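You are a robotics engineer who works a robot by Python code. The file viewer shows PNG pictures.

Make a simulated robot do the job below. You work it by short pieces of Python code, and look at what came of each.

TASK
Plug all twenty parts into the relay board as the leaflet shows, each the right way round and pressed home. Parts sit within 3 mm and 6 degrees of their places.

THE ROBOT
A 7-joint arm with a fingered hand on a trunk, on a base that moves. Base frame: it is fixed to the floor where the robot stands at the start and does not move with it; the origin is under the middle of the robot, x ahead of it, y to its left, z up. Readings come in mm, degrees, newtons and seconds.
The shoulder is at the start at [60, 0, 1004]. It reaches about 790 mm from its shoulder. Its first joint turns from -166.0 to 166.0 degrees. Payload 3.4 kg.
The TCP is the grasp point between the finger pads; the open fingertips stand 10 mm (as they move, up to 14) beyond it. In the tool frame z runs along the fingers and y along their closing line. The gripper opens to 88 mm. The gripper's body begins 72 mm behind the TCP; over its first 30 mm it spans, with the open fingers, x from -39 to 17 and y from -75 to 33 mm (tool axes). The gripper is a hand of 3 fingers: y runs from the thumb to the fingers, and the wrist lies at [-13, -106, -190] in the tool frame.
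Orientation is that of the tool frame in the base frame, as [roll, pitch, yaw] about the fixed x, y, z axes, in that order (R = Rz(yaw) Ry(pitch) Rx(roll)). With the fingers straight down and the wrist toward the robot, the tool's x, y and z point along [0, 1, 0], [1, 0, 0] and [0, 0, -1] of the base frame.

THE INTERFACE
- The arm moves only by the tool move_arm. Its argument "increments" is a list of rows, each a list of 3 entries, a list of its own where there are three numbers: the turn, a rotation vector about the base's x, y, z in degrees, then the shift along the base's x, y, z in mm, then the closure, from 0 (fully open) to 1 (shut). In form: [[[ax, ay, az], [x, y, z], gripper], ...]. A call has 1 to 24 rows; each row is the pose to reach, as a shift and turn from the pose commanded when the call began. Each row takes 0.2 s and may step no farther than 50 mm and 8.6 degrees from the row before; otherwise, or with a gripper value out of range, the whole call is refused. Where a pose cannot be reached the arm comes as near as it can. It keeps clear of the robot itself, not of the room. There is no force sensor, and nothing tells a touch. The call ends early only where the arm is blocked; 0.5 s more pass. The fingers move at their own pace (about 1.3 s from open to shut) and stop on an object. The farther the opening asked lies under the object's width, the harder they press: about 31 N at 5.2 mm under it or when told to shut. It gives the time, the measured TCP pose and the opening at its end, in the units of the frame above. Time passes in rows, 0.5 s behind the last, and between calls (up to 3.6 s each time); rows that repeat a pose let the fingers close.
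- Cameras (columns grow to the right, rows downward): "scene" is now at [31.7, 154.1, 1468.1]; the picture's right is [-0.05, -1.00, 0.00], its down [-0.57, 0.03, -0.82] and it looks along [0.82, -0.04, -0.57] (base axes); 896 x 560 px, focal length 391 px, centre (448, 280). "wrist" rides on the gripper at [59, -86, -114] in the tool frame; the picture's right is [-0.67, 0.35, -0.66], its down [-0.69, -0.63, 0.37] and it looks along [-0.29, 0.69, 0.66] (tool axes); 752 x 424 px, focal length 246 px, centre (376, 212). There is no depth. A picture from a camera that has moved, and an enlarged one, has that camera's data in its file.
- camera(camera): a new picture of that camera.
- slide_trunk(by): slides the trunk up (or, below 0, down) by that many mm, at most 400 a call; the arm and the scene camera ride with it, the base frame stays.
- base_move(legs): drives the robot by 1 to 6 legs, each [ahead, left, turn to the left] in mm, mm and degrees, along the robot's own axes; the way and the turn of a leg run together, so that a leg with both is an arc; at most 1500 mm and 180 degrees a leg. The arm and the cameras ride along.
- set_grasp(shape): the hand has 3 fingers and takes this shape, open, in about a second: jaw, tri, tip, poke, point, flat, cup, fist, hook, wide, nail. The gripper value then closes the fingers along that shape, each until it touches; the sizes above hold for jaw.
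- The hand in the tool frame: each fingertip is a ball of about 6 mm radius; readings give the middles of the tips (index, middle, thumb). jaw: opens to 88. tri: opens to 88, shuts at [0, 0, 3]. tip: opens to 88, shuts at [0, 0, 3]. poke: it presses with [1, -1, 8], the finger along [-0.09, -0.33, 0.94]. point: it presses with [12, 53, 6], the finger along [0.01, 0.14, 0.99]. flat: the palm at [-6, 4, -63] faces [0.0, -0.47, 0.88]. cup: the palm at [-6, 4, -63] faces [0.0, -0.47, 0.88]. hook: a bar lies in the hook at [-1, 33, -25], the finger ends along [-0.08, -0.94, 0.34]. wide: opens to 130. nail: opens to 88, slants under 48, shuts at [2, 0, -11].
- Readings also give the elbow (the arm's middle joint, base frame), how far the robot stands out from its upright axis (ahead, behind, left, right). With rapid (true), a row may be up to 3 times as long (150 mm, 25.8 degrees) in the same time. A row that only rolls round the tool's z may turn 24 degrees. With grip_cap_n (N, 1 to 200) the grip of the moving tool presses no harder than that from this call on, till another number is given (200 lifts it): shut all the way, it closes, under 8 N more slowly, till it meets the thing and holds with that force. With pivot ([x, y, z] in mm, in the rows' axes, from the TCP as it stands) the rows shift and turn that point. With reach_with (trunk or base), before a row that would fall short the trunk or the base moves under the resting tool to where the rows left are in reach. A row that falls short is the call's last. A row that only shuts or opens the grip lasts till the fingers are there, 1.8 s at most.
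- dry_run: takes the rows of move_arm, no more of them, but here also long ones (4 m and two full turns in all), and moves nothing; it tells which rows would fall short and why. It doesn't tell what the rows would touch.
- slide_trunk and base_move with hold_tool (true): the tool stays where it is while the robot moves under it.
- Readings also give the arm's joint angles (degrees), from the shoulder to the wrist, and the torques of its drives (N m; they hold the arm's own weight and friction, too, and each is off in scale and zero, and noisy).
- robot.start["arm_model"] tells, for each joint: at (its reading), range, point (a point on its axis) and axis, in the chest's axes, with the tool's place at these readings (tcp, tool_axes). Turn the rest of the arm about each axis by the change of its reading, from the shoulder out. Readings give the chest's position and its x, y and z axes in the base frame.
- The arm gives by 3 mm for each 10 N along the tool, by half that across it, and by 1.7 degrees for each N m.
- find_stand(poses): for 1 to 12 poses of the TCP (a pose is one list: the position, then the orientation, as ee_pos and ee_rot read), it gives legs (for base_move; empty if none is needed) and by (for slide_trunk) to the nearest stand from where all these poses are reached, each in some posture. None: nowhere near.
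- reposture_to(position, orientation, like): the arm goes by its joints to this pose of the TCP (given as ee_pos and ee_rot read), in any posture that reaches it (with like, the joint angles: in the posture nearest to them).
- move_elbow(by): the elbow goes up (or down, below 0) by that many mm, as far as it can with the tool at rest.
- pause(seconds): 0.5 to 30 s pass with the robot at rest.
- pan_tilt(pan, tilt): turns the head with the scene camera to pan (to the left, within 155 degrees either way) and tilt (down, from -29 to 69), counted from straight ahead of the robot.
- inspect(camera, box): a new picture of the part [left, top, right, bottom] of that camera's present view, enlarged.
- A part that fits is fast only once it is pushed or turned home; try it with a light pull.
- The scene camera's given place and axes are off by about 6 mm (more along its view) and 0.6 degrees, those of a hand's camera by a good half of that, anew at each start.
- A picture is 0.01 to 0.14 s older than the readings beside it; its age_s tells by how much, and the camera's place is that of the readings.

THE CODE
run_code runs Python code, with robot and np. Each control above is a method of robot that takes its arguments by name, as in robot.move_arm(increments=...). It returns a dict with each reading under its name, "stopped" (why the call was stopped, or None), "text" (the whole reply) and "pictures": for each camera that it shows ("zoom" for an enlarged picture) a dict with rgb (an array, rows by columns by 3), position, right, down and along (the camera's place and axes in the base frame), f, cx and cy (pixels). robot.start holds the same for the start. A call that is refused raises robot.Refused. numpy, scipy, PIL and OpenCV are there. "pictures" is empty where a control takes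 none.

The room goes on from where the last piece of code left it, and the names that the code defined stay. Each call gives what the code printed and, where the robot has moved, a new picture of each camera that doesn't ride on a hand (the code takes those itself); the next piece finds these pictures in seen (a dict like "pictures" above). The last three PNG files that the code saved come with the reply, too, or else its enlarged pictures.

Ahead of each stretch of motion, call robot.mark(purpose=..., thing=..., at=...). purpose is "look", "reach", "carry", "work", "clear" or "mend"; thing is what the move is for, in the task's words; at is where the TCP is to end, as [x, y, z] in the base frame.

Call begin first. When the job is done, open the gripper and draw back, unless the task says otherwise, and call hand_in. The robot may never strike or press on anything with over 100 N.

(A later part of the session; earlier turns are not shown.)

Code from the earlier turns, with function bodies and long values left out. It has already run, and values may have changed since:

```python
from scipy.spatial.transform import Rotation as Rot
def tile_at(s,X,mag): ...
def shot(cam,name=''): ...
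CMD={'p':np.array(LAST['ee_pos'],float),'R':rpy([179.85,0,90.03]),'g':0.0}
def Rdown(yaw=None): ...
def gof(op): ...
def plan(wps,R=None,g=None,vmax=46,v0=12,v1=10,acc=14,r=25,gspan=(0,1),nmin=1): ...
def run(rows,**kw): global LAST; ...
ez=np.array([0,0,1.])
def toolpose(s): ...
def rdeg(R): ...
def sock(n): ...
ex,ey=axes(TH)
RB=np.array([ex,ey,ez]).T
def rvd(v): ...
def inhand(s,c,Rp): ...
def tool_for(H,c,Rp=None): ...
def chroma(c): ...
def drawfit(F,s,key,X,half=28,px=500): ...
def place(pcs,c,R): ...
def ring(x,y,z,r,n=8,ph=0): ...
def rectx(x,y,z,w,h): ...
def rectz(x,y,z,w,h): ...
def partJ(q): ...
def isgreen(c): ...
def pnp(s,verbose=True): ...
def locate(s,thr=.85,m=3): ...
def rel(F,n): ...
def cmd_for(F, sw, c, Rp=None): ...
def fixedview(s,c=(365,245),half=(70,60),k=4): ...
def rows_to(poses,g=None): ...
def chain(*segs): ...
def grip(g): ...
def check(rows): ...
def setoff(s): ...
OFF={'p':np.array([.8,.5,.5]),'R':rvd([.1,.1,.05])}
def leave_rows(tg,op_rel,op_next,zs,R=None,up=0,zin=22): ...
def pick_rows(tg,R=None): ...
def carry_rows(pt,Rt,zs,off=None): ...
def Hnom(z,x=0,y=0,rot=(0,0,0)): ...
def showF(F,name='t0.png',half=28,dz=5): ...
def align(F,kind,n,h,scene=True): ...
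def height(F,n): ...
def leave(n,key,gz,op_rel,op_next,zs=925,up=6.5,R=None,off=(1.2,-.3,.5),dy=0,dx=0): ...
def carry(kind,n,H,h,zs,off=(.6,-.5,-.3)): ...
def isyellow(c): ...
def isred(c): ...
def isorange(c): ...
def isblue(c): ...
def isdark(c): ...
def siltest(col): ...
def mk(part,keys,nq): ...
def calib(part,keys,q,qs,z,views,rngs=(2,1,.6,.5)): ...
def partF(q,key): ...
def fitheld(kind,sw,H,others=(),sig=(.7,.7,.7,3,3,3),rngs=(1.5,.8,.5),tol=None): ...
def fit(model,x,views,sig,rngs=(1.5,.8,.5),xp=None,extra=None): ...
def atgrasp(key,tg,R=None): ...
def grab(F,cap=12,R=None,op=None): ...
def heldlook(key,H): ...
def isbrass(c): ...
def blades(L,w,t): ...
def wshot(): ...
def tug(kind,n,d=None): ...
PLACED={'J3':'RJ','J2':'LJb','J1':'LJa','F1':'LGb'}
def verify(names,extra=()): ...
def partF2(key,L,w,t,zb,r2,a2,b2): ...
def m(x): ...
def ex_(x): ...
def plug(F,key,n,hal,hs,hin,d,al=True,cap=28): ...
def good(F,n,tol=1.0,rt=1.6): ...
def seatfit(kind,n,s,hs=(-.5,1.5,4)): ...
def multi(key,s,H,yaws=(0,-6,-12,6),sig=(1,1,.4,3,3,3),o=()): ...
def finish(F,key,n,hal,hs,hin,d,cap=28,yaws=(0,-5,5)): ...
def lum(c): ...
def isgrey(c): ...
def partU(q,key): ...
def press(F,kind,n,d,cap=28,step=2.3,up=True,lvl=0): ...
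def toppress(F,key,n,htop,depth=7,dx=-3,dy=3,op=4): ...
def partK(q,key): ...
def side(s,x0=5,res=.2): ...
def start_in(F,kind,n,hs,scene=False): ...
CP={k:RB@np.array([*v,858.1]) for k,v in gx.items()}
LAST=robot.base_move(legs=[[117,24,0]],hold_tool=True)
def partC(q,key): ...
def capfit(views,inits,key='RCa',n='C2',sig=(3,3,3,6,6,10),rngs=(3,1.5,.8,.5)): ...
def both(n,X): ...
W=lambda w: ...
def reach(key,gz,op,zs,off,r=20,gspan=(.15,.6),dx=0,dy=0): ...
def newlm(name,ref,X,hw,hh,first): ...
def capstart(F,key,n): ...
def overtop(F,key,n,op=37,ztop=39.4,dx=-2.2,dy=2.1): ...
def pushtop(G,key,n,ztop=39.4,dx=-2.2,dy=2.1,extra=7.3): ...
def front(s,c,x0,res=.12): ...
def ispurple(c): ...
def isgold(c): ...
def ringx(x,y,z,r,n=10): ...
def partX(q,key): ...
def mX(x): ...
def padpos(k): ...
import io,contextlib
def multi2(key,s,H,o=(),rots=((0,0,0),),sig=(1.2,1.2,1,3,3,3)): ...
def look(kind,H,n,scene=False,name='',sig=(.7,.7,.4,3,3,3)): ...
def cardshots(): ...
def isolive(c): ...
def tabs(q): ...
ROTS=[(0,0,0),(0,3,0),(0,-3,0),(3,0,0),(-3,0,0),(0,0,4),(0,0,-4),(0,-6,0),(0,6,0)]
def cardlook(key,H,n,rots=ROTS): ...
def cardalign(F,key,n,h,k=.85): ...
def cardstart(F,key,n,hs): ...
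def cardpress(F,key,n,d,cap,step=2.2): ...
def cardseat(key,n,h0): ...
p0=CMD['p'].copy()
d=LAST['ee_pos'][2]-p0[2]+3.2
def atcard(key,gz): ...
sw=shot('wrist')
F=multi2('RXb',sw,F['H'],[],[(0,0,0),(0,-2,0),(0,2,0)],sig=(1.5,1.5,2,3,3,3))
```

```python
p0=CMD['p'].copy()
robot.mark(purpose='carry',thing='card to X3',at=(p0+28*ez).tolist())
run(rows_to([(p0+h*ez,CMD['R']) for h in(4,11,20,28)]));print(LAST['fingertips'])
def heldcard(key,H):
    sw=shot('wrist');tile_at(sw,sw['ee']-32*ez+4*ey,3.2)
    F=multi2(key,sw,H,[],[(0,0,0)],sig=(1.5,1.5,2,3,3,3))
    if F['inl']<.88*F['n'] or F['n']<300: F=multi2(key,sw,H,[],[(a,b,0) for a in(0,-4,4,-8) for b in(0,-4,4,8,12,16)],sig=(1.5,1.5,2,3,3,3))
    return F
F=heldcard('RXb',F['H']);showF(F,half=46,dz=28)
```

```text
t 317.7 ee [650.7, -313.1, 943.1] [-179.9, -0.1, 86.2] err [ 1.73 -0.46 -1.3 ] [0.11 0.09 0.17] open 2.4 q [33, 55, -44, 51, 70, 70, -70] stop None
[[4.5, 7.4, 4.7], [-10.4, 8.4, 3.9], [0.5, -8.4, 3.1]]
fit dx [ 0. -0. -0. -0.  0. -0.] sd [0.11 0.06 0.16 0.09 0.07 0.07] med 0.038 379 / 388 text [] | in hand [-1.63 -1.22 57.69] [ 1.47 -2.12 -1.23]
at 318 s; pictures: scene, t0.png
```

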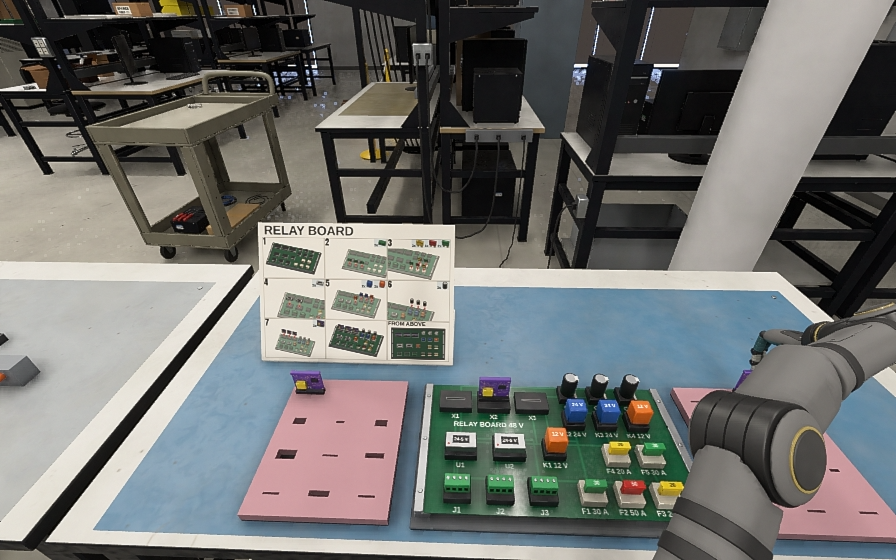

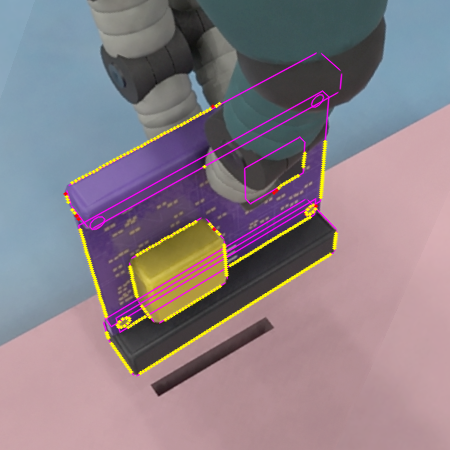

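```python
import inspect as _i
F=heldcard('RXb',F['H'])
print(CMD['p'],LAST['ee_pos'], F['inl'],F['n'])
```

```text
fit dx [-0. -0.  0.  0. -0.  0.] sd [0.11 0.06 0.16 0.09 0.07 0.07] med 0.037 380 / 389 text [] | in hand [-1.63 -1.22 57.7 ] [ 1.47 -2.12 -1.23]
[ 648.97 -312.64  944.4 ] [650.7, -313.1, 943.1] 380 389
at 318 s; pictures: 1138_zoom.png
```

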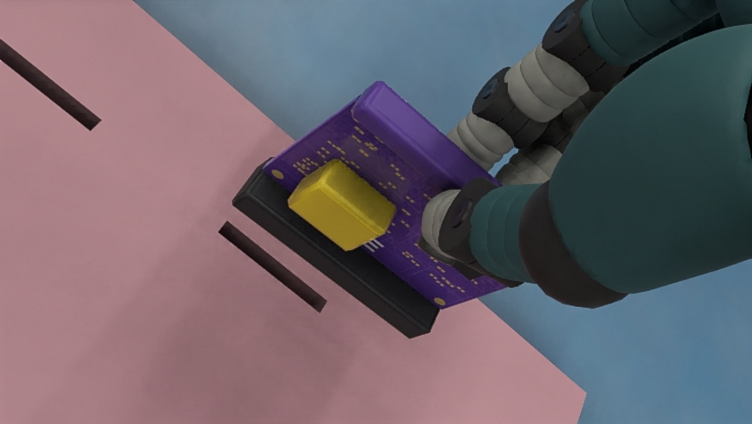

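```python
for n in ['X1','X2','X3','C1','C2','C3','K1','K2','K3','K4','U1','U2']: print(n, sock(n), RB.T@(sock(n)-sock('X3')))
print(CP)
pt,Rt=tool_for(F['H'],sock('X3')+16*ez);print(pt)
rows=carry_rows(pt,Rt,996,{'p':np.array((1.6,.6,-.4),float),'R':rvd([.05,.1,0])})
for r in rows: print(np.round(r[0],1),np.round(CMD['p']+r[1],1),r[2])
```

```text
X1 [664.99 228.02 878.08] [  0.08 139.9   -0.03]
X2 [660.11 158.3  878.09] [ 0.04 70.02 -0.02]
X3 [655.22  88.46 878.11] [0. 0. 0.]
C1 [671.29  17.24 878.1 ] [ 20.96 -69.93  -0.01]
C2 [667.47 -37.59 878.09] [  20.95 -124.9    -0.02]
C3 [663.61 -92.41 878.12] [  20.9  -179.85    0.02]
K1 [560.77  70.08 878.08] [-92.95 -24.88  -0.02]
K2 [615.47  21.16 878.09] [-34.99 -69.89  -0.02]
K3 [611.64 -33.67 878.1 ] [ -35.02 -124.85   -0.01]
K4 [607.79 -88.5  878.1 ] [ -35.06 -179.82   -0.  ]
U1 [571.66 224.56 878.07] [-92.78 129.99  -0.03]
U2 [566.02 144.83 878.04] [-92.89  50.06  -0.06]
{'LX': array([707.25, 510.56, 858.1 ]), 'RXa': array([ 655.06, -237.02,  858.1 ]), 'RXb': array([ 649.87, -311.84,  858.1 ])}
[654.33  88.66 951.83]
[0. 0. 0.] [ 649.  -312.6  948.4] 1.0
[0. 0. 0.] [ 649.  -312.6  955.4] 1.0
[ 0.  -0.1 -0. ] [ 649.  -312.6  969. ] 1.0
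[ 0.1 -0.2 -0.1] [ 649.  -306.1  991.4] 1.0
[ 0.2 -0.4 -0.2] [ 649.4 -272.2  996. ] 1.0
[ 0.3 -0.6 -0.3] [ 649.8 -227.6  996. ] 1.0
[ 0.4 -0.8 -0.4] [ 650.2 -183.   996. ] 1.0
[ 0.6 -1.  -0.5] [ 650.6 -138.3  996. ] 1.0
[ 0.7 -1.2 -0.7] [651.  -93.7 996. ] 1.0
[ 0.8 -1.5 -0.8] [651.4 -49.1 996. ] 1.0
[ 0.9 -1.7 -0.9] [651.9  -4.5 996. ] 1.0
[ 1.  -1.9 -1. ] [652.3  40.1 996. ] 1.0
[ 1.1 -2.1 -1.1] [652.6  76.7 994.2] 1.0
[ 1.2 -2.2 -1.2] [652.7  88.1 972.6] 1.0
[ 1.3 -2.3 -1.2] [652.7  88.1 957.1] 1.0
[ 1.3 -2.3 -1.2] [652.7  88.1 952.2] 1.0
at 318 s; pictures: none, as the robot has not moved
```

```python
F=carry('RXb','X3',F['H'],16,996,off=(1.6,.6,-.4));print(F['inl'],F['n']);showF(F,half=48,dz=24)
```

```text
t 321.4 ee [654.2, 89.4, 951.5] [177.9, -1.6, 85.0] err [ 1.47  1.34 -0.73] [0.15 0.1  0.17] open 2.7 q [-46, -1, -50, 121, 0, 21, 2] stop None
[[4.1, 6.7, 3.7], [-10.4, 8.4, 3.9], [0.5, -8.4, 3.1]]
pnp 202 wrist 11 [-0.68  1.06  0.12  0.5   0.54  0.52] med 0.02 max 0.05
pnp 203 scene 18 [-0.05  0.15 -0.13  0.06  0.01  0.08] med 0.02 max 0.05
fit dx [-0.  0.  0. -0. -0.  0.] sd [0.07 0.03 0.08 0.05 0.04 0.05] med 0.051 820 / 851 text [] | in hand [-1.88 -1.66 57.14] [ 1.84 -2.32 -1.47]
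vs X3 pos [-0.66  0.11 16.82] rot [-0.28  0.21  0.53]
820 851
at 321 s; pictures: scene, t0.png
```

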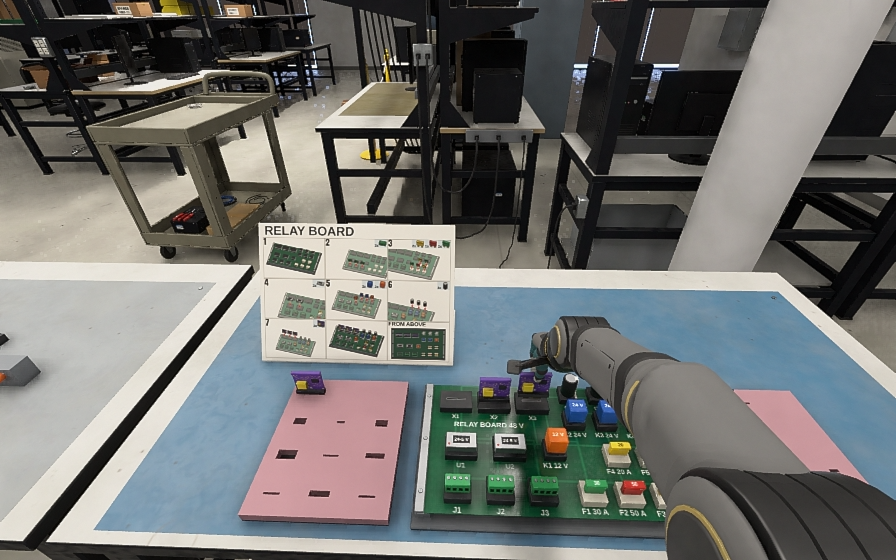

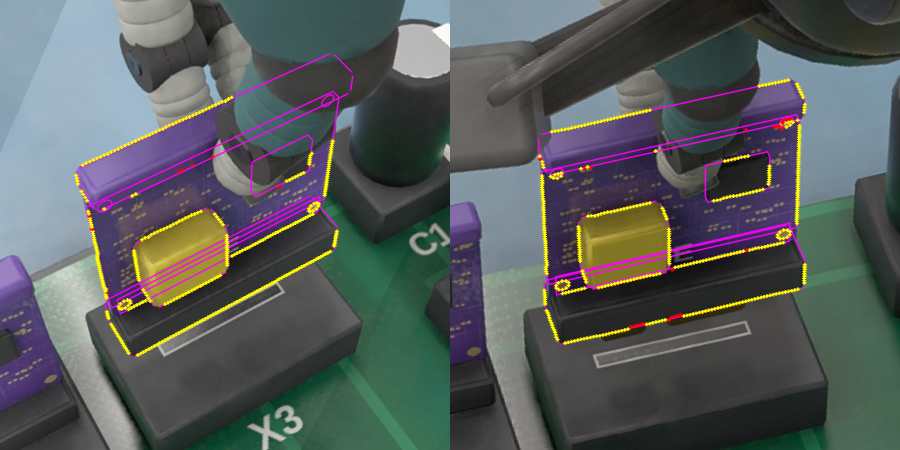

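```python
F=cardalign(F,'RXb','X3',11.8);print(F['inl'],F['n']);showF(F,half=48,dz=24)
```

```text
t 322.3 ee [653.6, 88.6, 946.6] [177.5, -1.7, 84.3] err [ 0.55  0.93 -0.61] [-0.05 -0.08 -0.01] open 2.7 q [-46, 0, -49, 122, -1, 19, 3] stop None
[[4.1, 6.7, 3.7], [-10.4, 8.4, 3.9], [0.5, -8.4, 3.1]]
pnp 204 wrist 11 [-0.57  0.24 -1.24 -0.01  0.38 -0.1 ] med 0.02 max 0.03
pnp 205 scene 18 [-0.05  0.11 -0.12  0.04  0.01  0.08] med 0.02 max 0.05
fit dx [-0.  0.  0.  0. -0.  0.] sd [0.07 0.03 0.08 0.05 0.04 0.05] med 0.052 802 / 864 text [] | in hand [-1.86 -1.76 57.03] [ 1.87 -2.36 -1.5 ]
vs X3 pos [ 0.24 -0.29 11.4 ] rot [-0.31 -0.22 -0.29]
802 864
at 322 s; pictures: scene, t0.png
```

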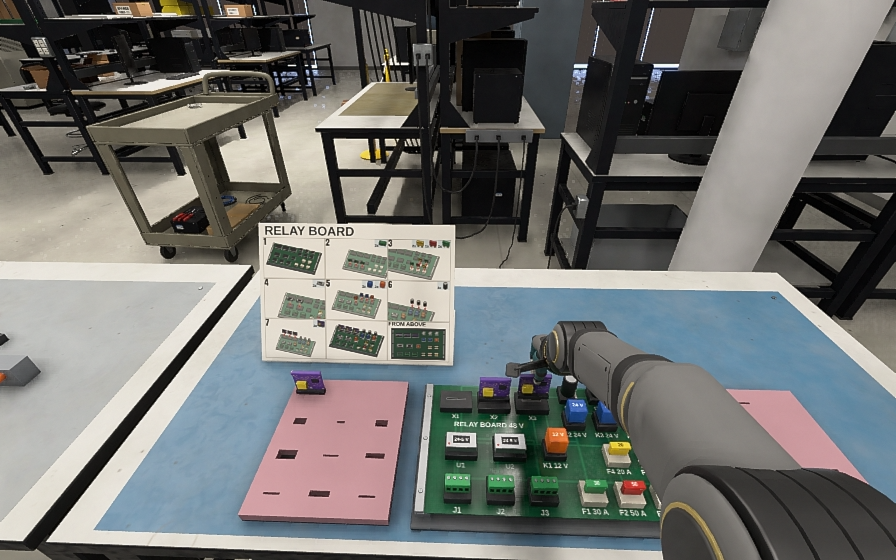

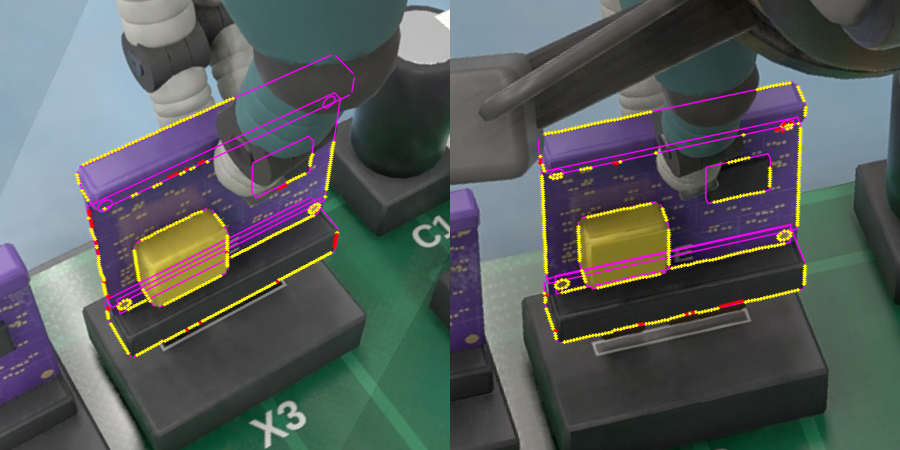

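```python
F=cardstart(F,'RXb','X3',(11.2,9.8,8,6,4,2.5));print(F['inl'],F['n']);showF(F,half=48,dz=24)
```

```text
t 323.9 ee [654.5, 88.3, 940.6] [177.9, -2.0, 84.7] err [1.47 0.65 2.28] [-0.04  0.09  0.11] open 3.2 q [-45, 1, -50, 122, 6, 18, -3] stop None
[[5.3, 6.4, 3.6], [-9.0, 7.8, 2.4], [0.5, -8.4, 3.1]] [-0.13, -1.85, 0.32, -2.04, 0.05, 0.2, 0.0]
pnp 206 wrist 11 [-0.62 -0.65 -0.2   0.49  0.33 -0.45] med 0.02 max 0.03
pnp 207 scene 18 [-0.04  0.11 -0.15  0.06  0.03  0.05] med 0.02 max 0.04
fit dx [-0.02  0.01  0.02  0.   -0.01  0.  ] sd [0.08 0.04 0.09 0.06 0.05 0.06] med 0.052 695 / 749 text [] | in hand [-1.85 -1.7  55.36] [ 1.86 -1.85 -1.42]
vs X3 pos [-0.15 -0.09  6.69] rot [ 0.18 -0.44  0.03]
695 749
at 324 s; pictures: scene, t0.png
```

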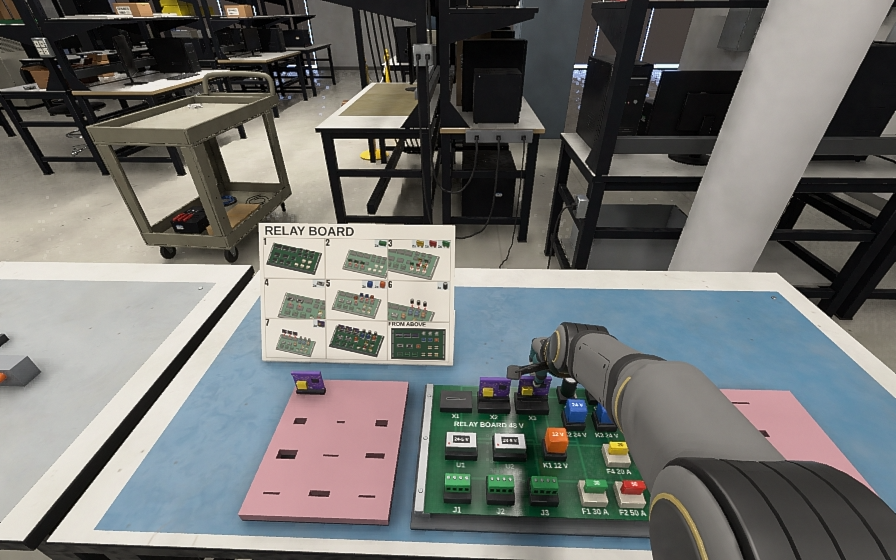

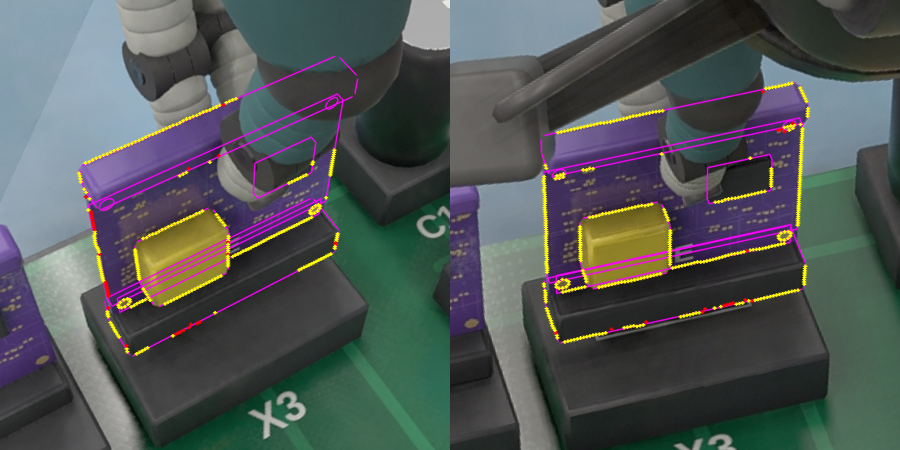

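```python
robot.mark(purpose='work',thing='press card home in X3',at=cmd_for(F,F['s'],sock('X3'))[0].tolist())
F=cardpress(F,'RXb','X3',7.5,24);showF(F,half=48,dz=24)
```

```text
t 325.2 ee [654.9, 89.2, 934.4] [177.8, -2.1, 84.7] err [1.62 1.47 3.58] [ 0.05 -0.02  0.11] open 1.3 q [-44, 2, -49, 122, 9, 17, -6] stop None
[[5.7, 4.8, 3.1], [-9.1, 5.1, 1.9], [1.0, -3.5, 1.5]] [0.53, -1.47, -0.03, -1.39, -0.08, 0.63, -0.08]
pnp 208 wrist 10 [ 1.5  -0.    0.7   0.78  0.92  0.81] med 0.02 max 0.06
pnp 209 scene 18 [-0.04  0.07 -0.09  0.02 -0.    0.03] med 0.02 max 0.03
seat 302 / 496 in hand [-2.69 -6.11 52.16]
vs X3 pos [-3.6   0.28  3.38] rot [-1.93  4.59 -1.15]
at 325 s; pictures: scene, t0.png
```

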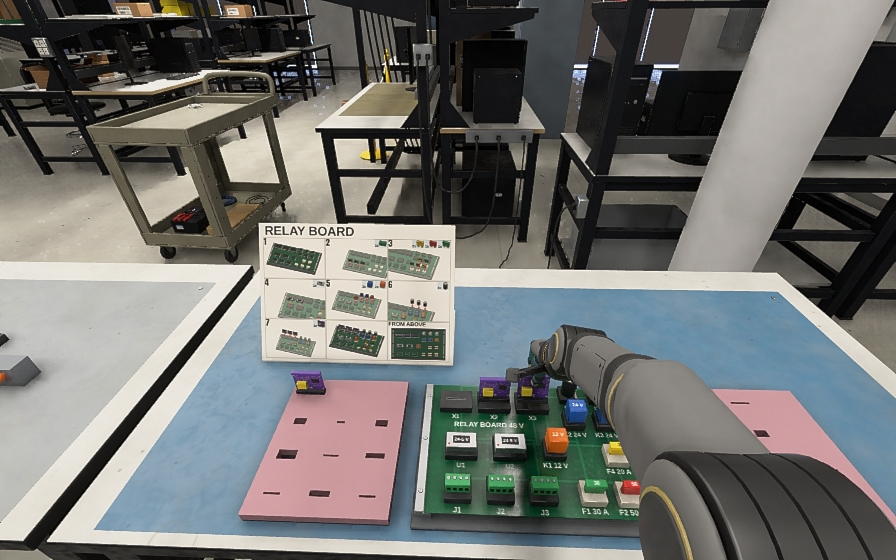

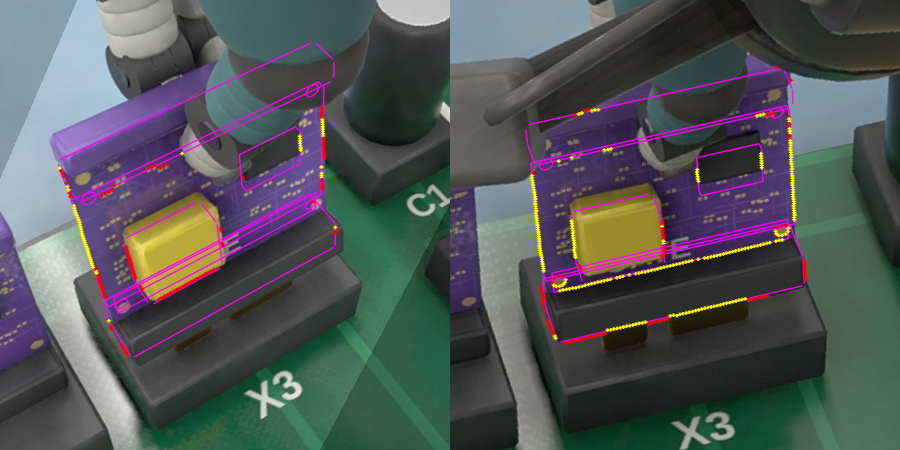

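```python
print(ROTS)
H0=(np.array([-1.85,-1.7,52.]),F['H'][1])
sw,sc=F['s'],F['o'][0]
best=None
for tilt in (8,12,16,20,24):
  for dx in (-6,-10,-14):
    for h in (8,10):
        Rp=RB@rvd([0,tilt,0])
        try:
            with contextlib.redirect_stdout(io.StringIO()): G=fitheld('RXb',sw,inhand(sw,sock('X3')+h*ez+dx*ex,Rp),[sc],sig=(2,2,2,3,3,3),rngs=(3,2,1.2,.7,.5))
        except Exception as e: continue
        if best is None or G['inl']>best['inl']: best=G
best['s']=sw;best['o']=[sc];print(best['inl'],best['n'],best['H'][0]);rel(best,'X3');showF(best,half=48,dz=24)
```

```text
[(0, 0, 0), (0, 3, 0), (0, -3, 0), (3, 0, 0), (-3, 0, 0), (0, 0, 4), (0, 0, -4), (0, -6, 0), (0, 6, 0)]
766 836 [ -1.13 -11.54  46.44]
vs X3 pos [-9.21  1.77  8.93] rot [ 0.02 13.2   0.49]
at 325 s; pictures: t0.png
```

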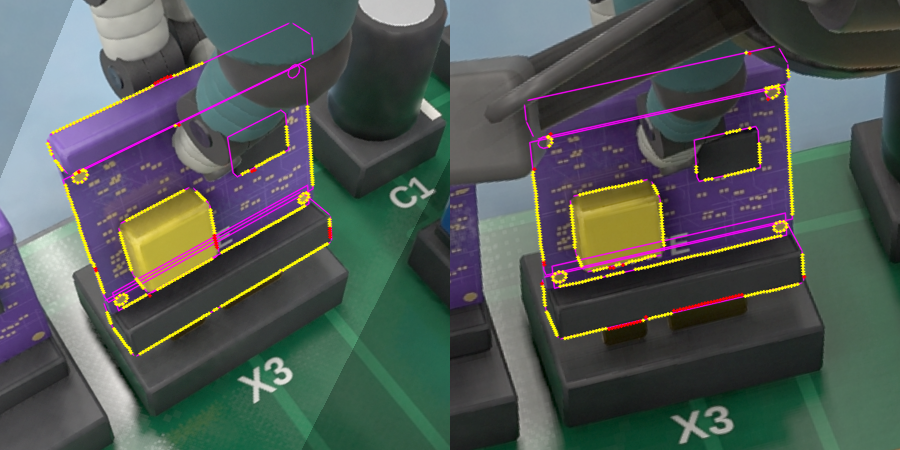

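```python
F=best
print(F['H'][0], CMD['p'], toolpose(F['s'])[0])
pc,Rc_=cmd_for(F,F['s'],sock('X3')+18*ez);print(pc-CMD['p'])
```

```text
[ -1.13 -11.54  46.44] [653.28  87.73 930.82] [655.75  89.46 933.91]
[-1.88 -1.66 10.04]
at 325 s; pictures: none, as the robot has not moved
```

```python
robot.mark(purpose='mend',thing='card swung in the grip: bring it upright over X3',at=pc.tolist())
rows=chain(lambda:rows_to([(CMD['p']+h*ez,CMD['R']) for h in(3,7)]),lambda:plan([pc],R=Rc_,nmin=4));check(rows);run(rows);print(LAST['fingertips'])
F=cardlook('RXb',F['H'],'X3',rots=[(0,0,0),(0,3,0),(0,6,0),(0,9,0),(0,-3,0),(3,3,0),(-3,3,0),(0,3,4),(0,3,-4)]);print(F['inl'],F['n'],F['H'][0]);showF(F,half=48,dz=24)
```

```text
t 327.5 ee [652.5, 87.4, 941.0] [164.7, -2.3, 84.5] err [1.1  1.33 0.14] [-0.05  0.1  -0.11] open 1.2 q [5, -4, 1, 134, -21, -2, 23] stop None
[[5.7, 4.8, 3.1], [-10.8, 5.6, 2.4], [-0.1, -3.5, 1.4]]
pnp 210 wrist 8 [ 0.62 -0.2  -0.95 -0.15  0.77 -0.13] med 0.03 max 0.06
pnp 211 scene 17 [ 0.03  0.14 -0.15  0.04  0.01  0.05] med 0.01 max 0.03
fit dx [ 0.01 -0.   -0.01  0.    0.   -0.  ] sd [0.08 0.03 0.08 0.06 0.05 0.07] med 0.044 618 / 648 text [] | in hand [ -1.63 -10.26  47.2 ] [  1.87 -13.82  -0.12]
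vs X3 pos [-0.13 -1.75 13.25] rot [ 0.5  -1.46 -1.58]
618 648 [ -1.63 -10.26  47.2 ]
at 327 s; pictures: scene, t0.png
```

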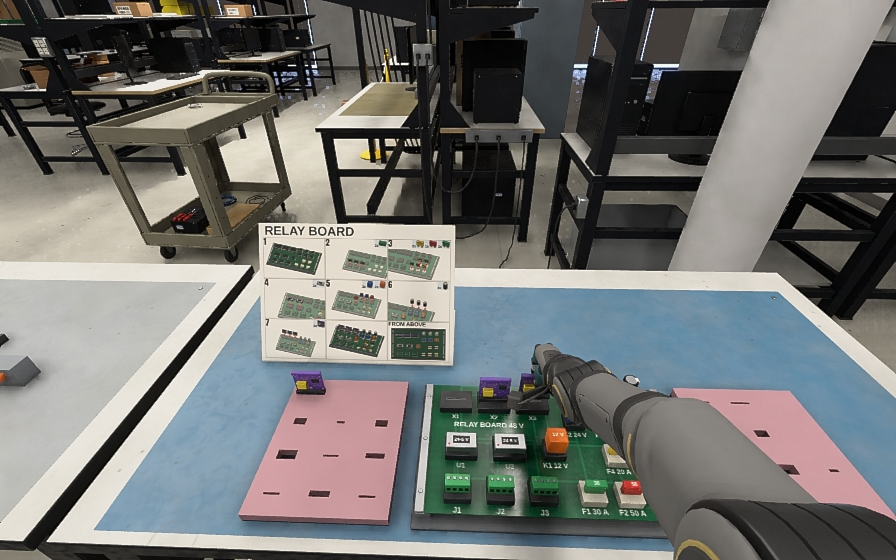

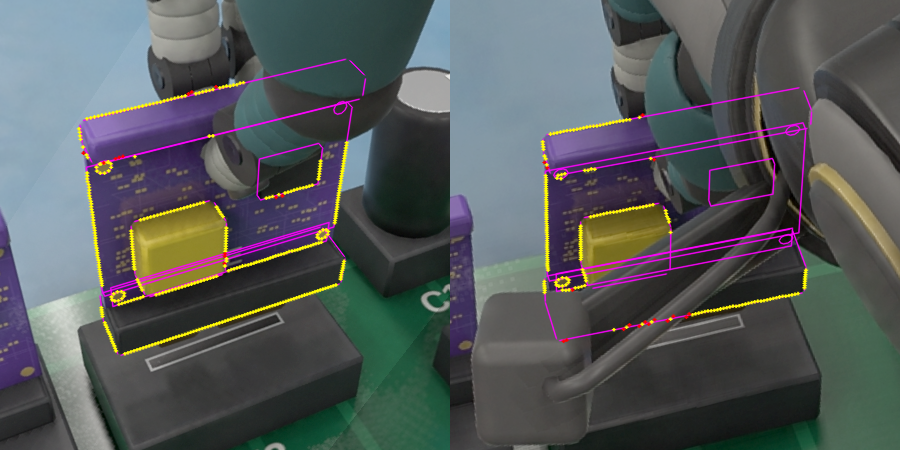

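```python
robot.mark(purpose='carry',thing='card to X3',at=cmd_for(F,F['s'],sock('X3')+11.8*ez)[0].tolist())
F=cardalign(F,'RXb','X3',11.8);print(F['inl'],F['n']);showF(F,half=48,dz=24)
```

```text
t 328.6 ee [655.0, 89.5, 938.0] [166.2, -1.8, 86.0] err [ 2.13  1.67 -1.46] [-0.03  0.15 -0.13] open 1.7 q [-22, -4, -26, 132, -24, 0, 24] stop None
[[5.7, 4.8, 3.1], [-9.3, 6.6, 1.8], [-0.1, -3.5, 1.4]]
pnp 212 wrist 8 [ 0.27  1.28  0.51  1.02  0.53 -0.32] med 0.02 max 0.05
pnp 213 scene 17 [-0.07  0.19 -0.14  0.04  0.01  0.01] med 0.02 max 0.03
fit dx [-0.  0.  0.  0. -0.  0.] sd [0.08 0.03 0.08 0.06 0.05 0.06] med 0.036 617 / 645 text [] | in hand [ -1.51 -10.36  47.17] [  1.56 -13.9   -1.81]
vs X3 pos [ 0.6  -0.11 11.66] rot [-0.15 -0.08  1.64]
617 645
at 329 s; pictures: scene, t0.png
```

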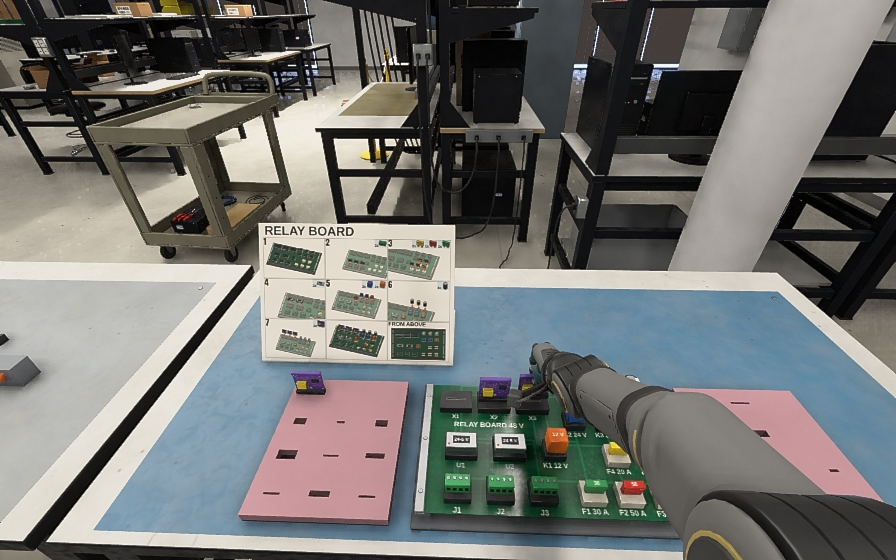

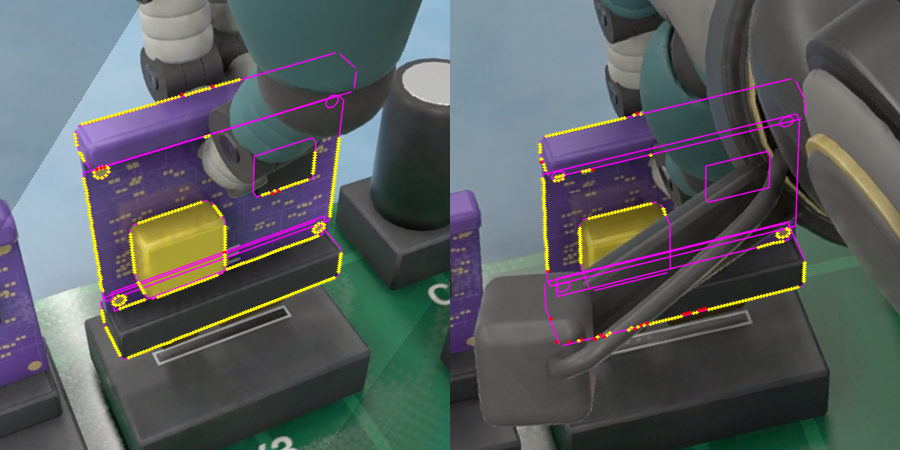

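```python
F=cardstart(F,'RXb','X3',(11.4,11,9.8,8,6,4,2.5));print(F['inl'],F['n']);showF(F,half=48,dz=24)
```

```text
t 330.3 ee [654.0, 89.1, 931.2] [166.1, -1.7, 84.7] err [1.65 1.21 0.9 ] [-0.29 -0.01  0.2 ] open 1.3 q [23, -3, 20, 133, -23, -1, 26] stop None
[[5.7, 4.8, 3.1], [-9.3, 6.6, 1.8], [0.1, -2.5, 0.8]] [0.0, -1.95, 0.45, -1.79, 0.04, 0.34, -0.01]
pnp 214 wrist 8 [ 0.07  0.46  0.18  0.57  0.1  -0.11] med 0.02 max 0.04
pnp 215 scene 17 [-0.15  0.15 -0.12  0.06  0.04  0.02] med 0.02 max 0.04
fit dx [ 0.   -0.   -0.01 -0.01 -0.   -0.  ] sd [0.08 0.03 0.08 0.05 0.06 0.07] med 0.054 553 / 659 text [] | in hand [ -2.22 -10.49  46.56] [  2.41 -14.36  -1.71]
fit dx [ 0. -0. -0.  0.  0.  0.] sd [0.08 0.03 0.08 0.06 0.06 0.07] med 0.052 550 / 658 text [] | in hand [ -2.22 -10.5   46.55] [  2.4  -14.36  -1.71]
vs X3 pos [-0.14  0.09  6.37] rot [-0.84  0.24  0.12]
553 659
at 330 s; pictures: scene, t0.png
```

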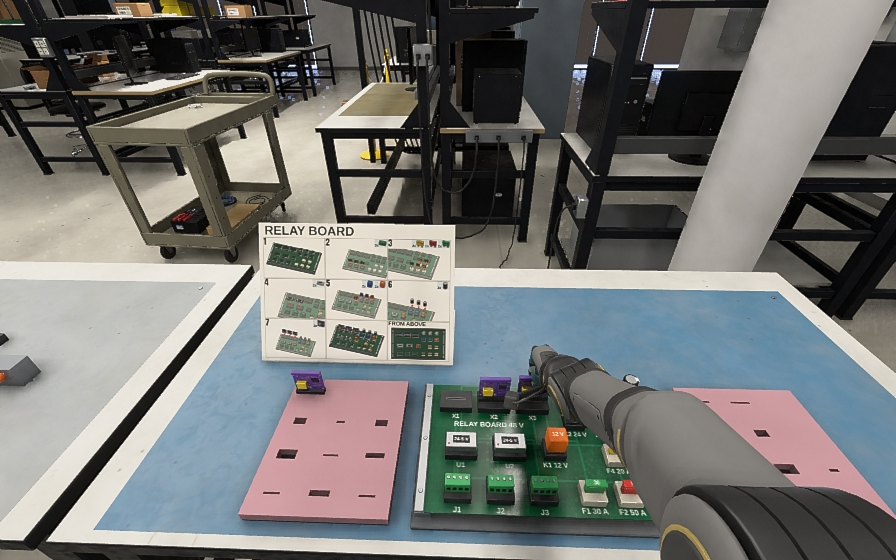

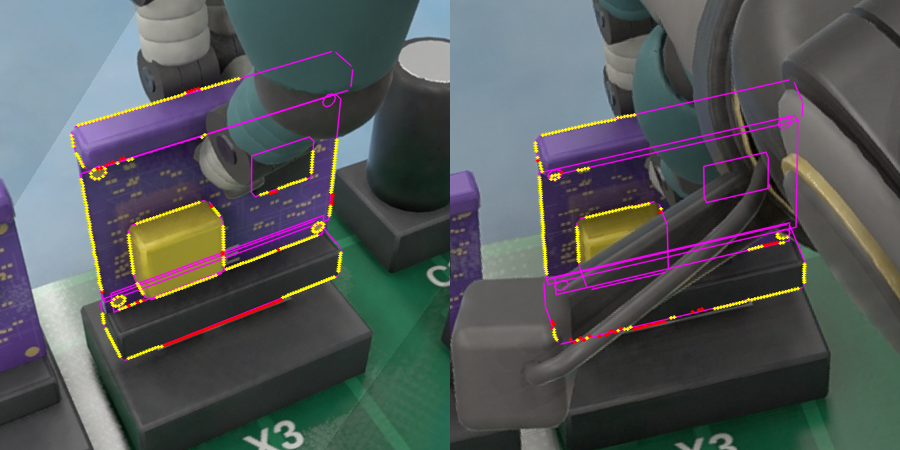

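```python
robot.mark(purpose='work',thing='press card home in X3',at=cmd_for(F,F['s'],sock('X3'))[0].tolist())
F=cardpress(F,'RXb','X3',7.5,24);showF(F,half=48,dz=24)
```

```text
t 331.8 ee [653.4, 89.4, 927.6] [165.8, -1.7, 84.5] err [1.19 1.89 4.8 ] [-0.32 -0.31 -0.01] open 1.4 q [34, -2, 30, 133, -9, -3, 12] stop None
[[5.7, 4.8, 3.1], [-9.3, 6.6, 1.8], [0.1, -2.5, 0.8]] [-0.14, -0.02, 0.73, -0.06, -0.03, 1.08, -0.08]
pnp 216 wrist 7 [-0.67 -0.46 -0.21 -0.81  0.27 -0.61] med 0.04 max 0.06
pnp 217 scene 17 [-0.05  0.14 -0.19  0.07  0.02  0.03] med 0.02 max 0.04
seat 554 / 617 in hand [ -1.91 -10.68  45.92]
vs X3 pos [-0.06  0.31  1.09] rot [-0.34  0.75  0.11]
at 332 s; pictures: scene, t0.png
```

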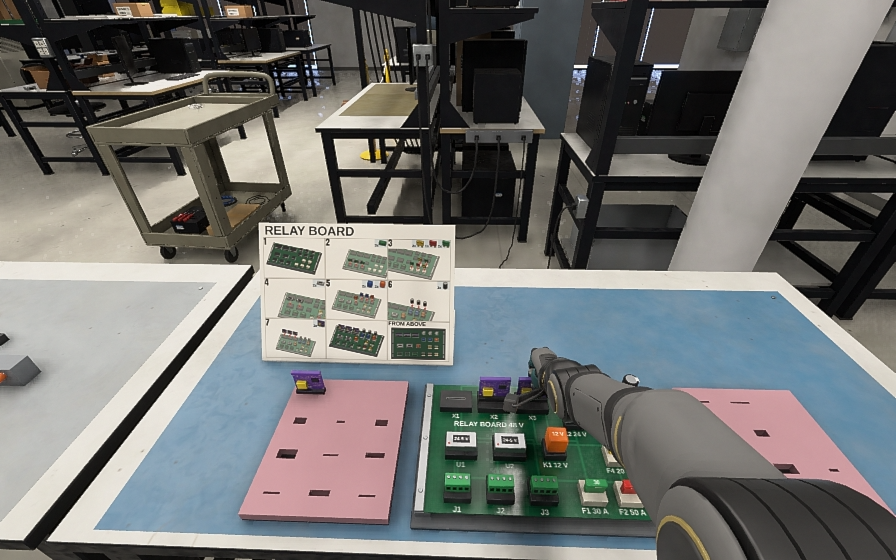

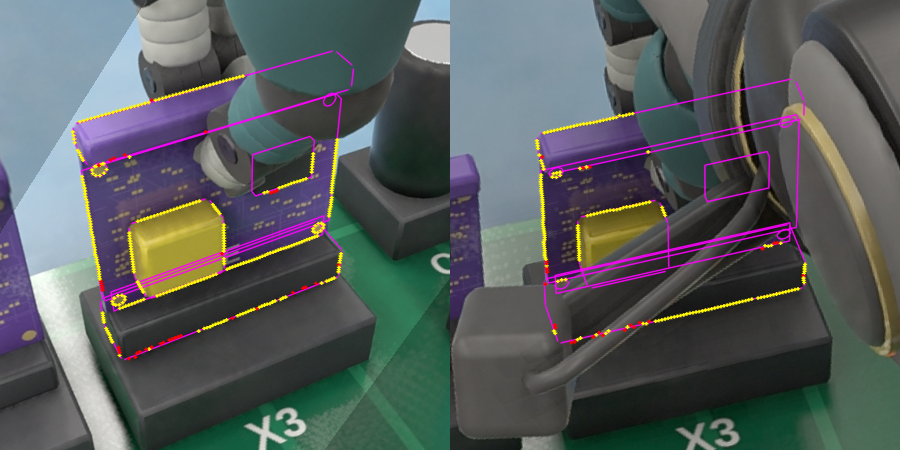

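```python
F=cardpress(F,'RXb','X3',4.5,28);showF(F,half=48,dz=24)
```

```text
t 333.0 ee [654.3, 88.8, 925.5] [165.5, -1.8, 84.4] err [2.45 1.42 7.2 ] [-0.24 -0.62 -0.12] open 2.0 q [35, -2, 31, 133, -5, -3, 8] stop None
[[5.7, 4.8, 3.1], [-6.2, 5.8, 2.2], [0.1, -2.5, 0.8]] [-1.0, 1.68, 1.44, 2.28, -0.1, 1.91, -0.15]
pnp 218 wrist 8 [-1.21  0.74 -0.89 -0.15  0.62  0.55] med 0.03 max 0.05
pnp 219 scene 17 [-0.07  0.12 -0.09  0.03  0.02  0.01] med 0.01 max 0.02
seat 591 / 640 in hand [ -1.07 -10.57  45.4 ]
vs X3 pos [-0.1   0.26 -0.03] rot [-0.04  0.6   0.16]
at 333 s; pictures: scene, t0.png
```

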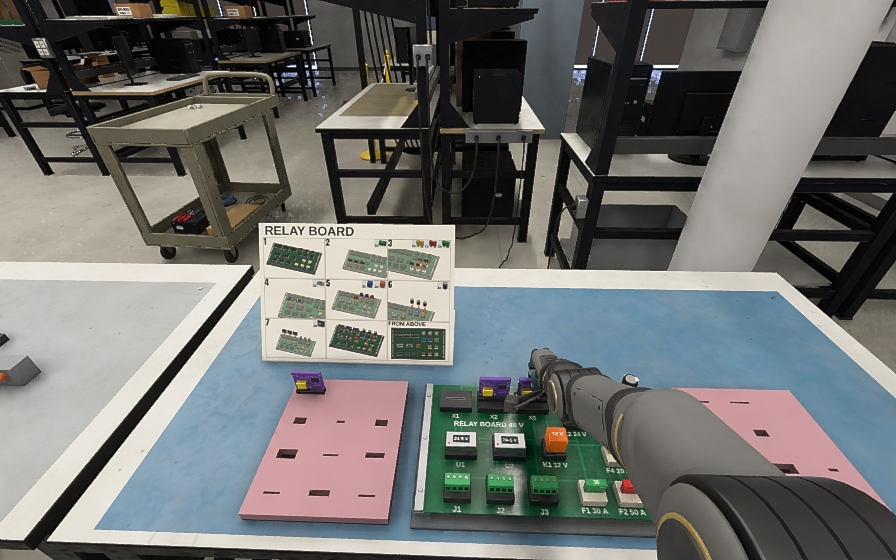

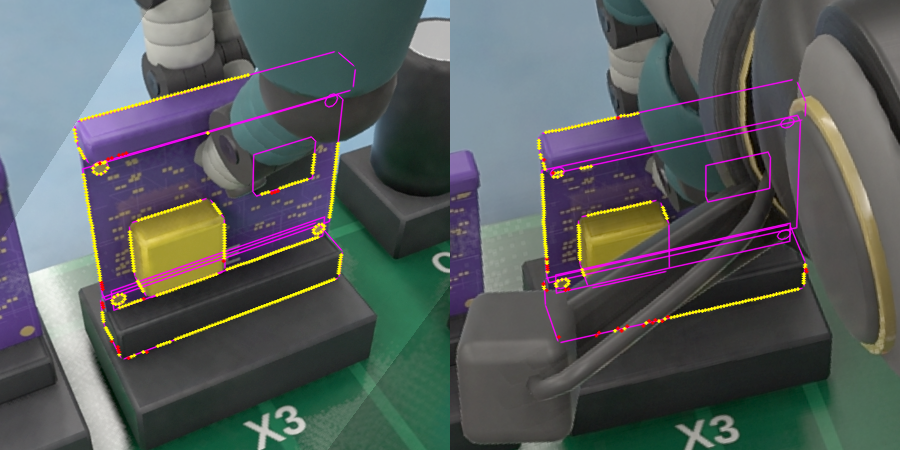

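```python
p0=CMD['p'].copy(); d=LAST['ee_pos'][2]-p0[2]+3.0
robot.mark(purpose='work',thing='light pull on the card in X3',at=(p0+d*ez).tolist())
run(rows_to([(p0+h*d*ez,CMD['R']) for h in(.4,.75,1)]));print(LAST['fingertips'],LAST['joint torques'])
F=cardseat('RXb','X3',0);showF(F,half=48,dz=24)
```

```text
t 334.1 ee [653.4, 89.1, 926.0] [166.2, -1.7, 84.4] err [ 1.55  1.72 -2.5 ] [-0.28  0.09 -0.1 ] open 1.9 q [29, -2, 26, 133, -12, -2, 15] stop None
[[5.7, 4.8, 3.1], [-7.2, 6.1, 1.7], [1.0, -3.3, 1.0]] [0.45, -6.61, -1.4, -5.66, -0.04, -1.0, 0.07]
pnp 220 wrist 8 [-0.33  1.01  0.37  0.78  0.95  0.16] med 0.04 max 0.05
pnp 221 scene 17 [-0.03  0.13 -0.19  0.04  0.03  0.01] med 0.02 max 0.03
seat 595 / 637 in hand [-0.49 -9.71 46.76]
vs X3 pos [-0.15  0.25 -0.02] rot [0.   0.27 0.17]
at 334 s; pictures: scene, t0.png
```

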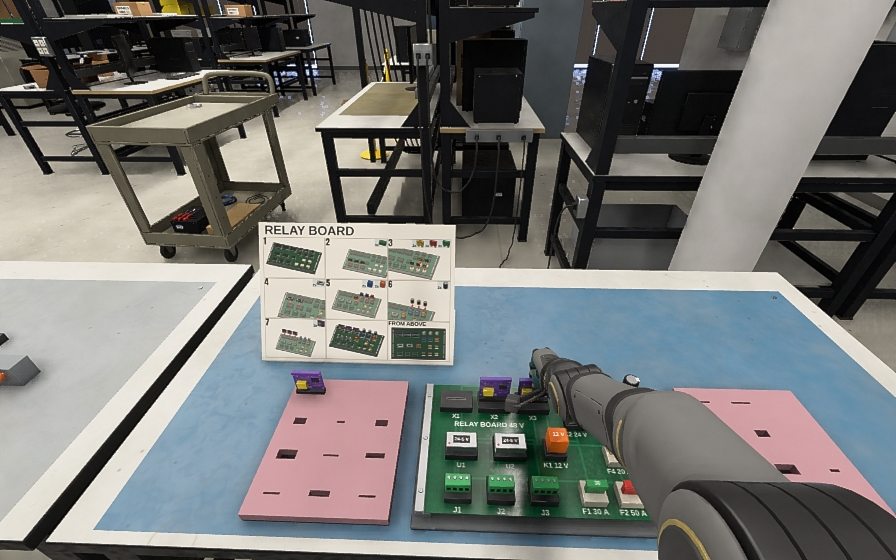

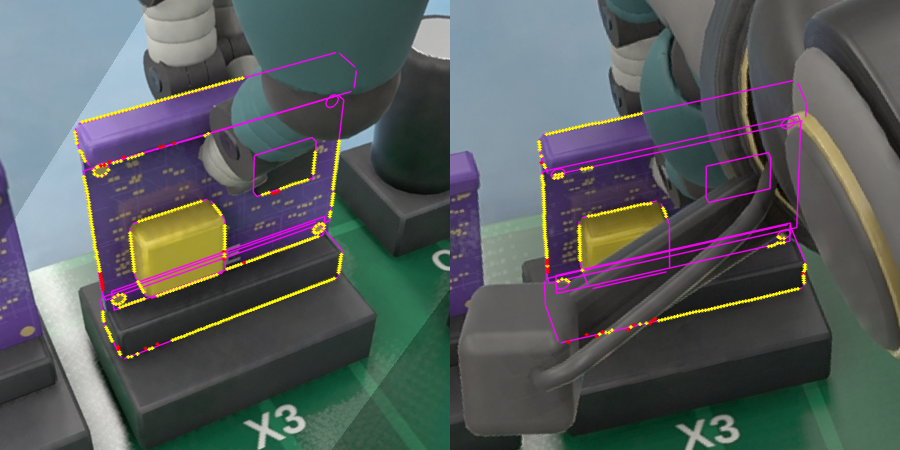

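```python
PLACED['X3']='RXb'
Rl=RB@rvd([0,-13.8,0])@RB.T@Rdown()
print(Rot.from_matrix(Rl).as_euler('xyz',degrees=True))
Heq=np.array([-1.6,-10.3,47.2])
print('TCP rel. card base (board axes)',RB.T@(-Rl@Heq))
tgL=CP['LX']-Rl@np.array([-1.6,-10.3,47.2]);print(tgL)
OFF['p']=np.array([2,.8,-.7]);OFF['R']=rvd([0,0,.05]);t=tgL-OFF['p']
save=dict(CMD);CMD['g']=gof(30)
rows=chain(lambda:rows_to([(CMD['p']+h*ez,CMD['R']) for h in(8,20)]),lambda:plan([np.r_[CMD['p'][:2],964],np.r_[t[:2],964],t],R=OFF['R'].T@Rl,g=gof(26),v0=14,v1=6,acc=12,r=22))
CMD.update(save)
check(rows)
for r in rows: print(np.round(r[0],1),np.round(CMD['p']+r[1],1),r[2])
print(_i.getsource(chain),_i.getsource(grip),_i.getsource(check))
```

```text
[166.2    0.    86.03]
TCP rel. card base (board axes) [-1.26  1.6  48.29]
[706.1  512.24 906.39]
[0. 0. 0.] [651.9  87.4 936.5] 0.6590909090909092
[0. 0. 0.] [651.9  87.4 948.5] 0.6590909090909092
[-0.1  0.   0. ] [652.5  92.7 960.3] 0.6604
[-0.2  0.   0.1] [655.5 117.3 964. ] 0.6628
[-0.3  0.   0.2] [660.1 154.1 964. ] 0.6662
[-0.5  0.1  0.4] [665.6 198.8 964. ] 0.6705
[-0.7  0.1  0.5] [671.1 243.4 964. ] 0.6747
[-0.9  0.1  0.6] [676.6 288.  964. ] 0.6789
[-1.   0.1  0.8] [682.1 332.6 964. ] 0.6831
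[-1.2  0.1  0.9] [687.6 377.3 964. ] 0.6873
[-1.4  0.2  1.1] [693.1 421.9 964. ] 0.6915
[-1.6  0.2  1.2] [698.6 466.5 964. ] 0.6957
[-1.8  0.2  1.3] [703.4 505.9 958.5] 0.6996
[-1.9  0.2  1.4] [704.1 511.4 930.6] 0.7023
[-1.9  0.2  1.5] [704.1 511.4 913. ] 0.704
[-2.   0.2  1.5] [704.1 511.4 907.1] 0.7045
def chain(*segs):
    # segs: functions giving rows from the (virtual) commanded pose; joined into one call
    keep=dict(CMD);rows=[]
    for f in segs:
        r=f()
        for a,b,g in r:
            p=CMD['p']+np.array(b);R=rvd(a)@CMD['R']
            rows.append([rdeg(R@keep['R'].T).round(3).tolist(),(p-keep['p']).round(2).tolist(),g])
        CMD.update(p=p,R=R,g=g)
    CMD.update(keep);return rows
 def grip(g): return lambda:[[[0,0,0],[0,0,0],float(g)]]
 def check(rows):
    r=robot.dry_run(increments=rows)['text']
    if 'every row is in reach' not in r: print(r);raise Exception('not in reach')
at 334 s; pictures: scene
```

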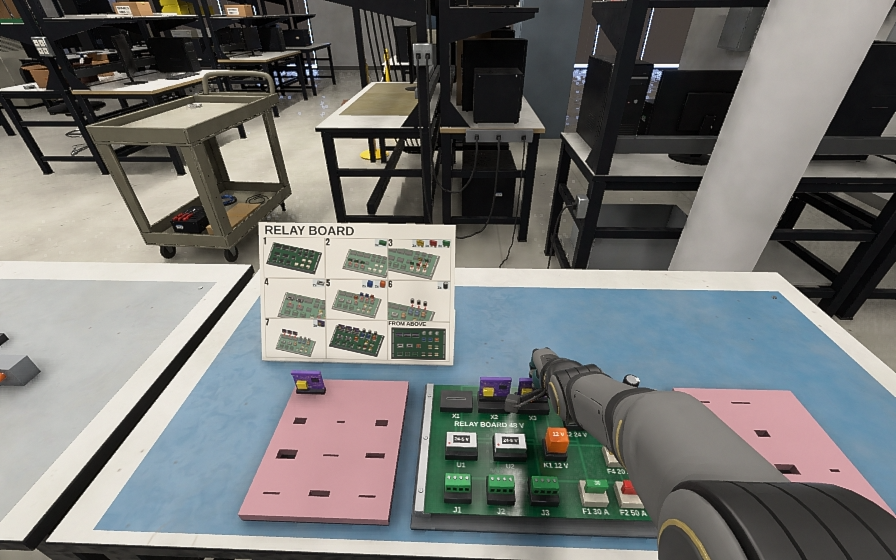

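```python
robot.mark(purpose='clear',thing='card in X3',at=(CMD['p']+20*ez).tolist())
run(chain(grip(gof(30))))
rows=chain(lambda:rows_to([(CMD['p']+h*ez,CMD['R']) for h in(8,20)]),lambda:plan([np.r_[CMD['p'][:2],964],np.r_[t[:2],964],t],R=OFF['R'].T@Rl,g=gof(26),v0=14,v1=6,acc=12,r=22))
check(rows)
robot.mark(purpose='reach',thing='last card on the left pad',at=tgL.tolist())
run(rows);print(LAST['fingertips'])
F=atcard('LX',48.3);print(F['inl'],F['n'],F['H'][0],RB.T@(F['c']-CP['LX']));showF(F,half=48,dz=24)
```

```text
t 335.6 ee [652.4, 86.7, 927.6] [166.1, -1.6, 84.4] err [ 0.55 -0.68 -0.9 ] [-0.39 -0.   -0.1 ] open 29.9 q [29, -2, 25, 133, -12, -2, 15] stop None
t 340.1 ee [704.2, 512.0, 906.5] [166.1, 0.0, 86.2] err [ 0.1   0.56 -0.59] [-0.01 -0.1   0.22] open 26.7 q [-38, 52, 25, 61, -76, 58, 89] stop None
[[5.2, 19.7, 4.2], [-9.1, 19.8, 3.0], [-0.3, -19.4, 2.2]]
no landmarks
fit dx [0.8  1.35 1.02 0.23 0.26 0.13] sd [0.17 0.06 0.14 0.07 0.1  0.09] med 0.037 316 / 352 text [] | in hand [-0.78 -9.12 47.19] [ -0.29 -14.08   0.08]
fit dx [ 0.1  -0.04 -0.07  0.05  0.08  0.03] sd [0.16 0.06 0.13 0.07 0.1  0.09] med 0.037 321 / 354 text [] | in hand [-0.79 -9.1  47.27] [ -0.34 -14.16   0.05]
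tool off by [-3.87  0.83 -0.23] OFF [1.49 1.6  0.02]
321 354 [-0.79 -9.1  47.27] [0.64 1.53 0.94]
at 340 s; pictures: scene, t0.png
```

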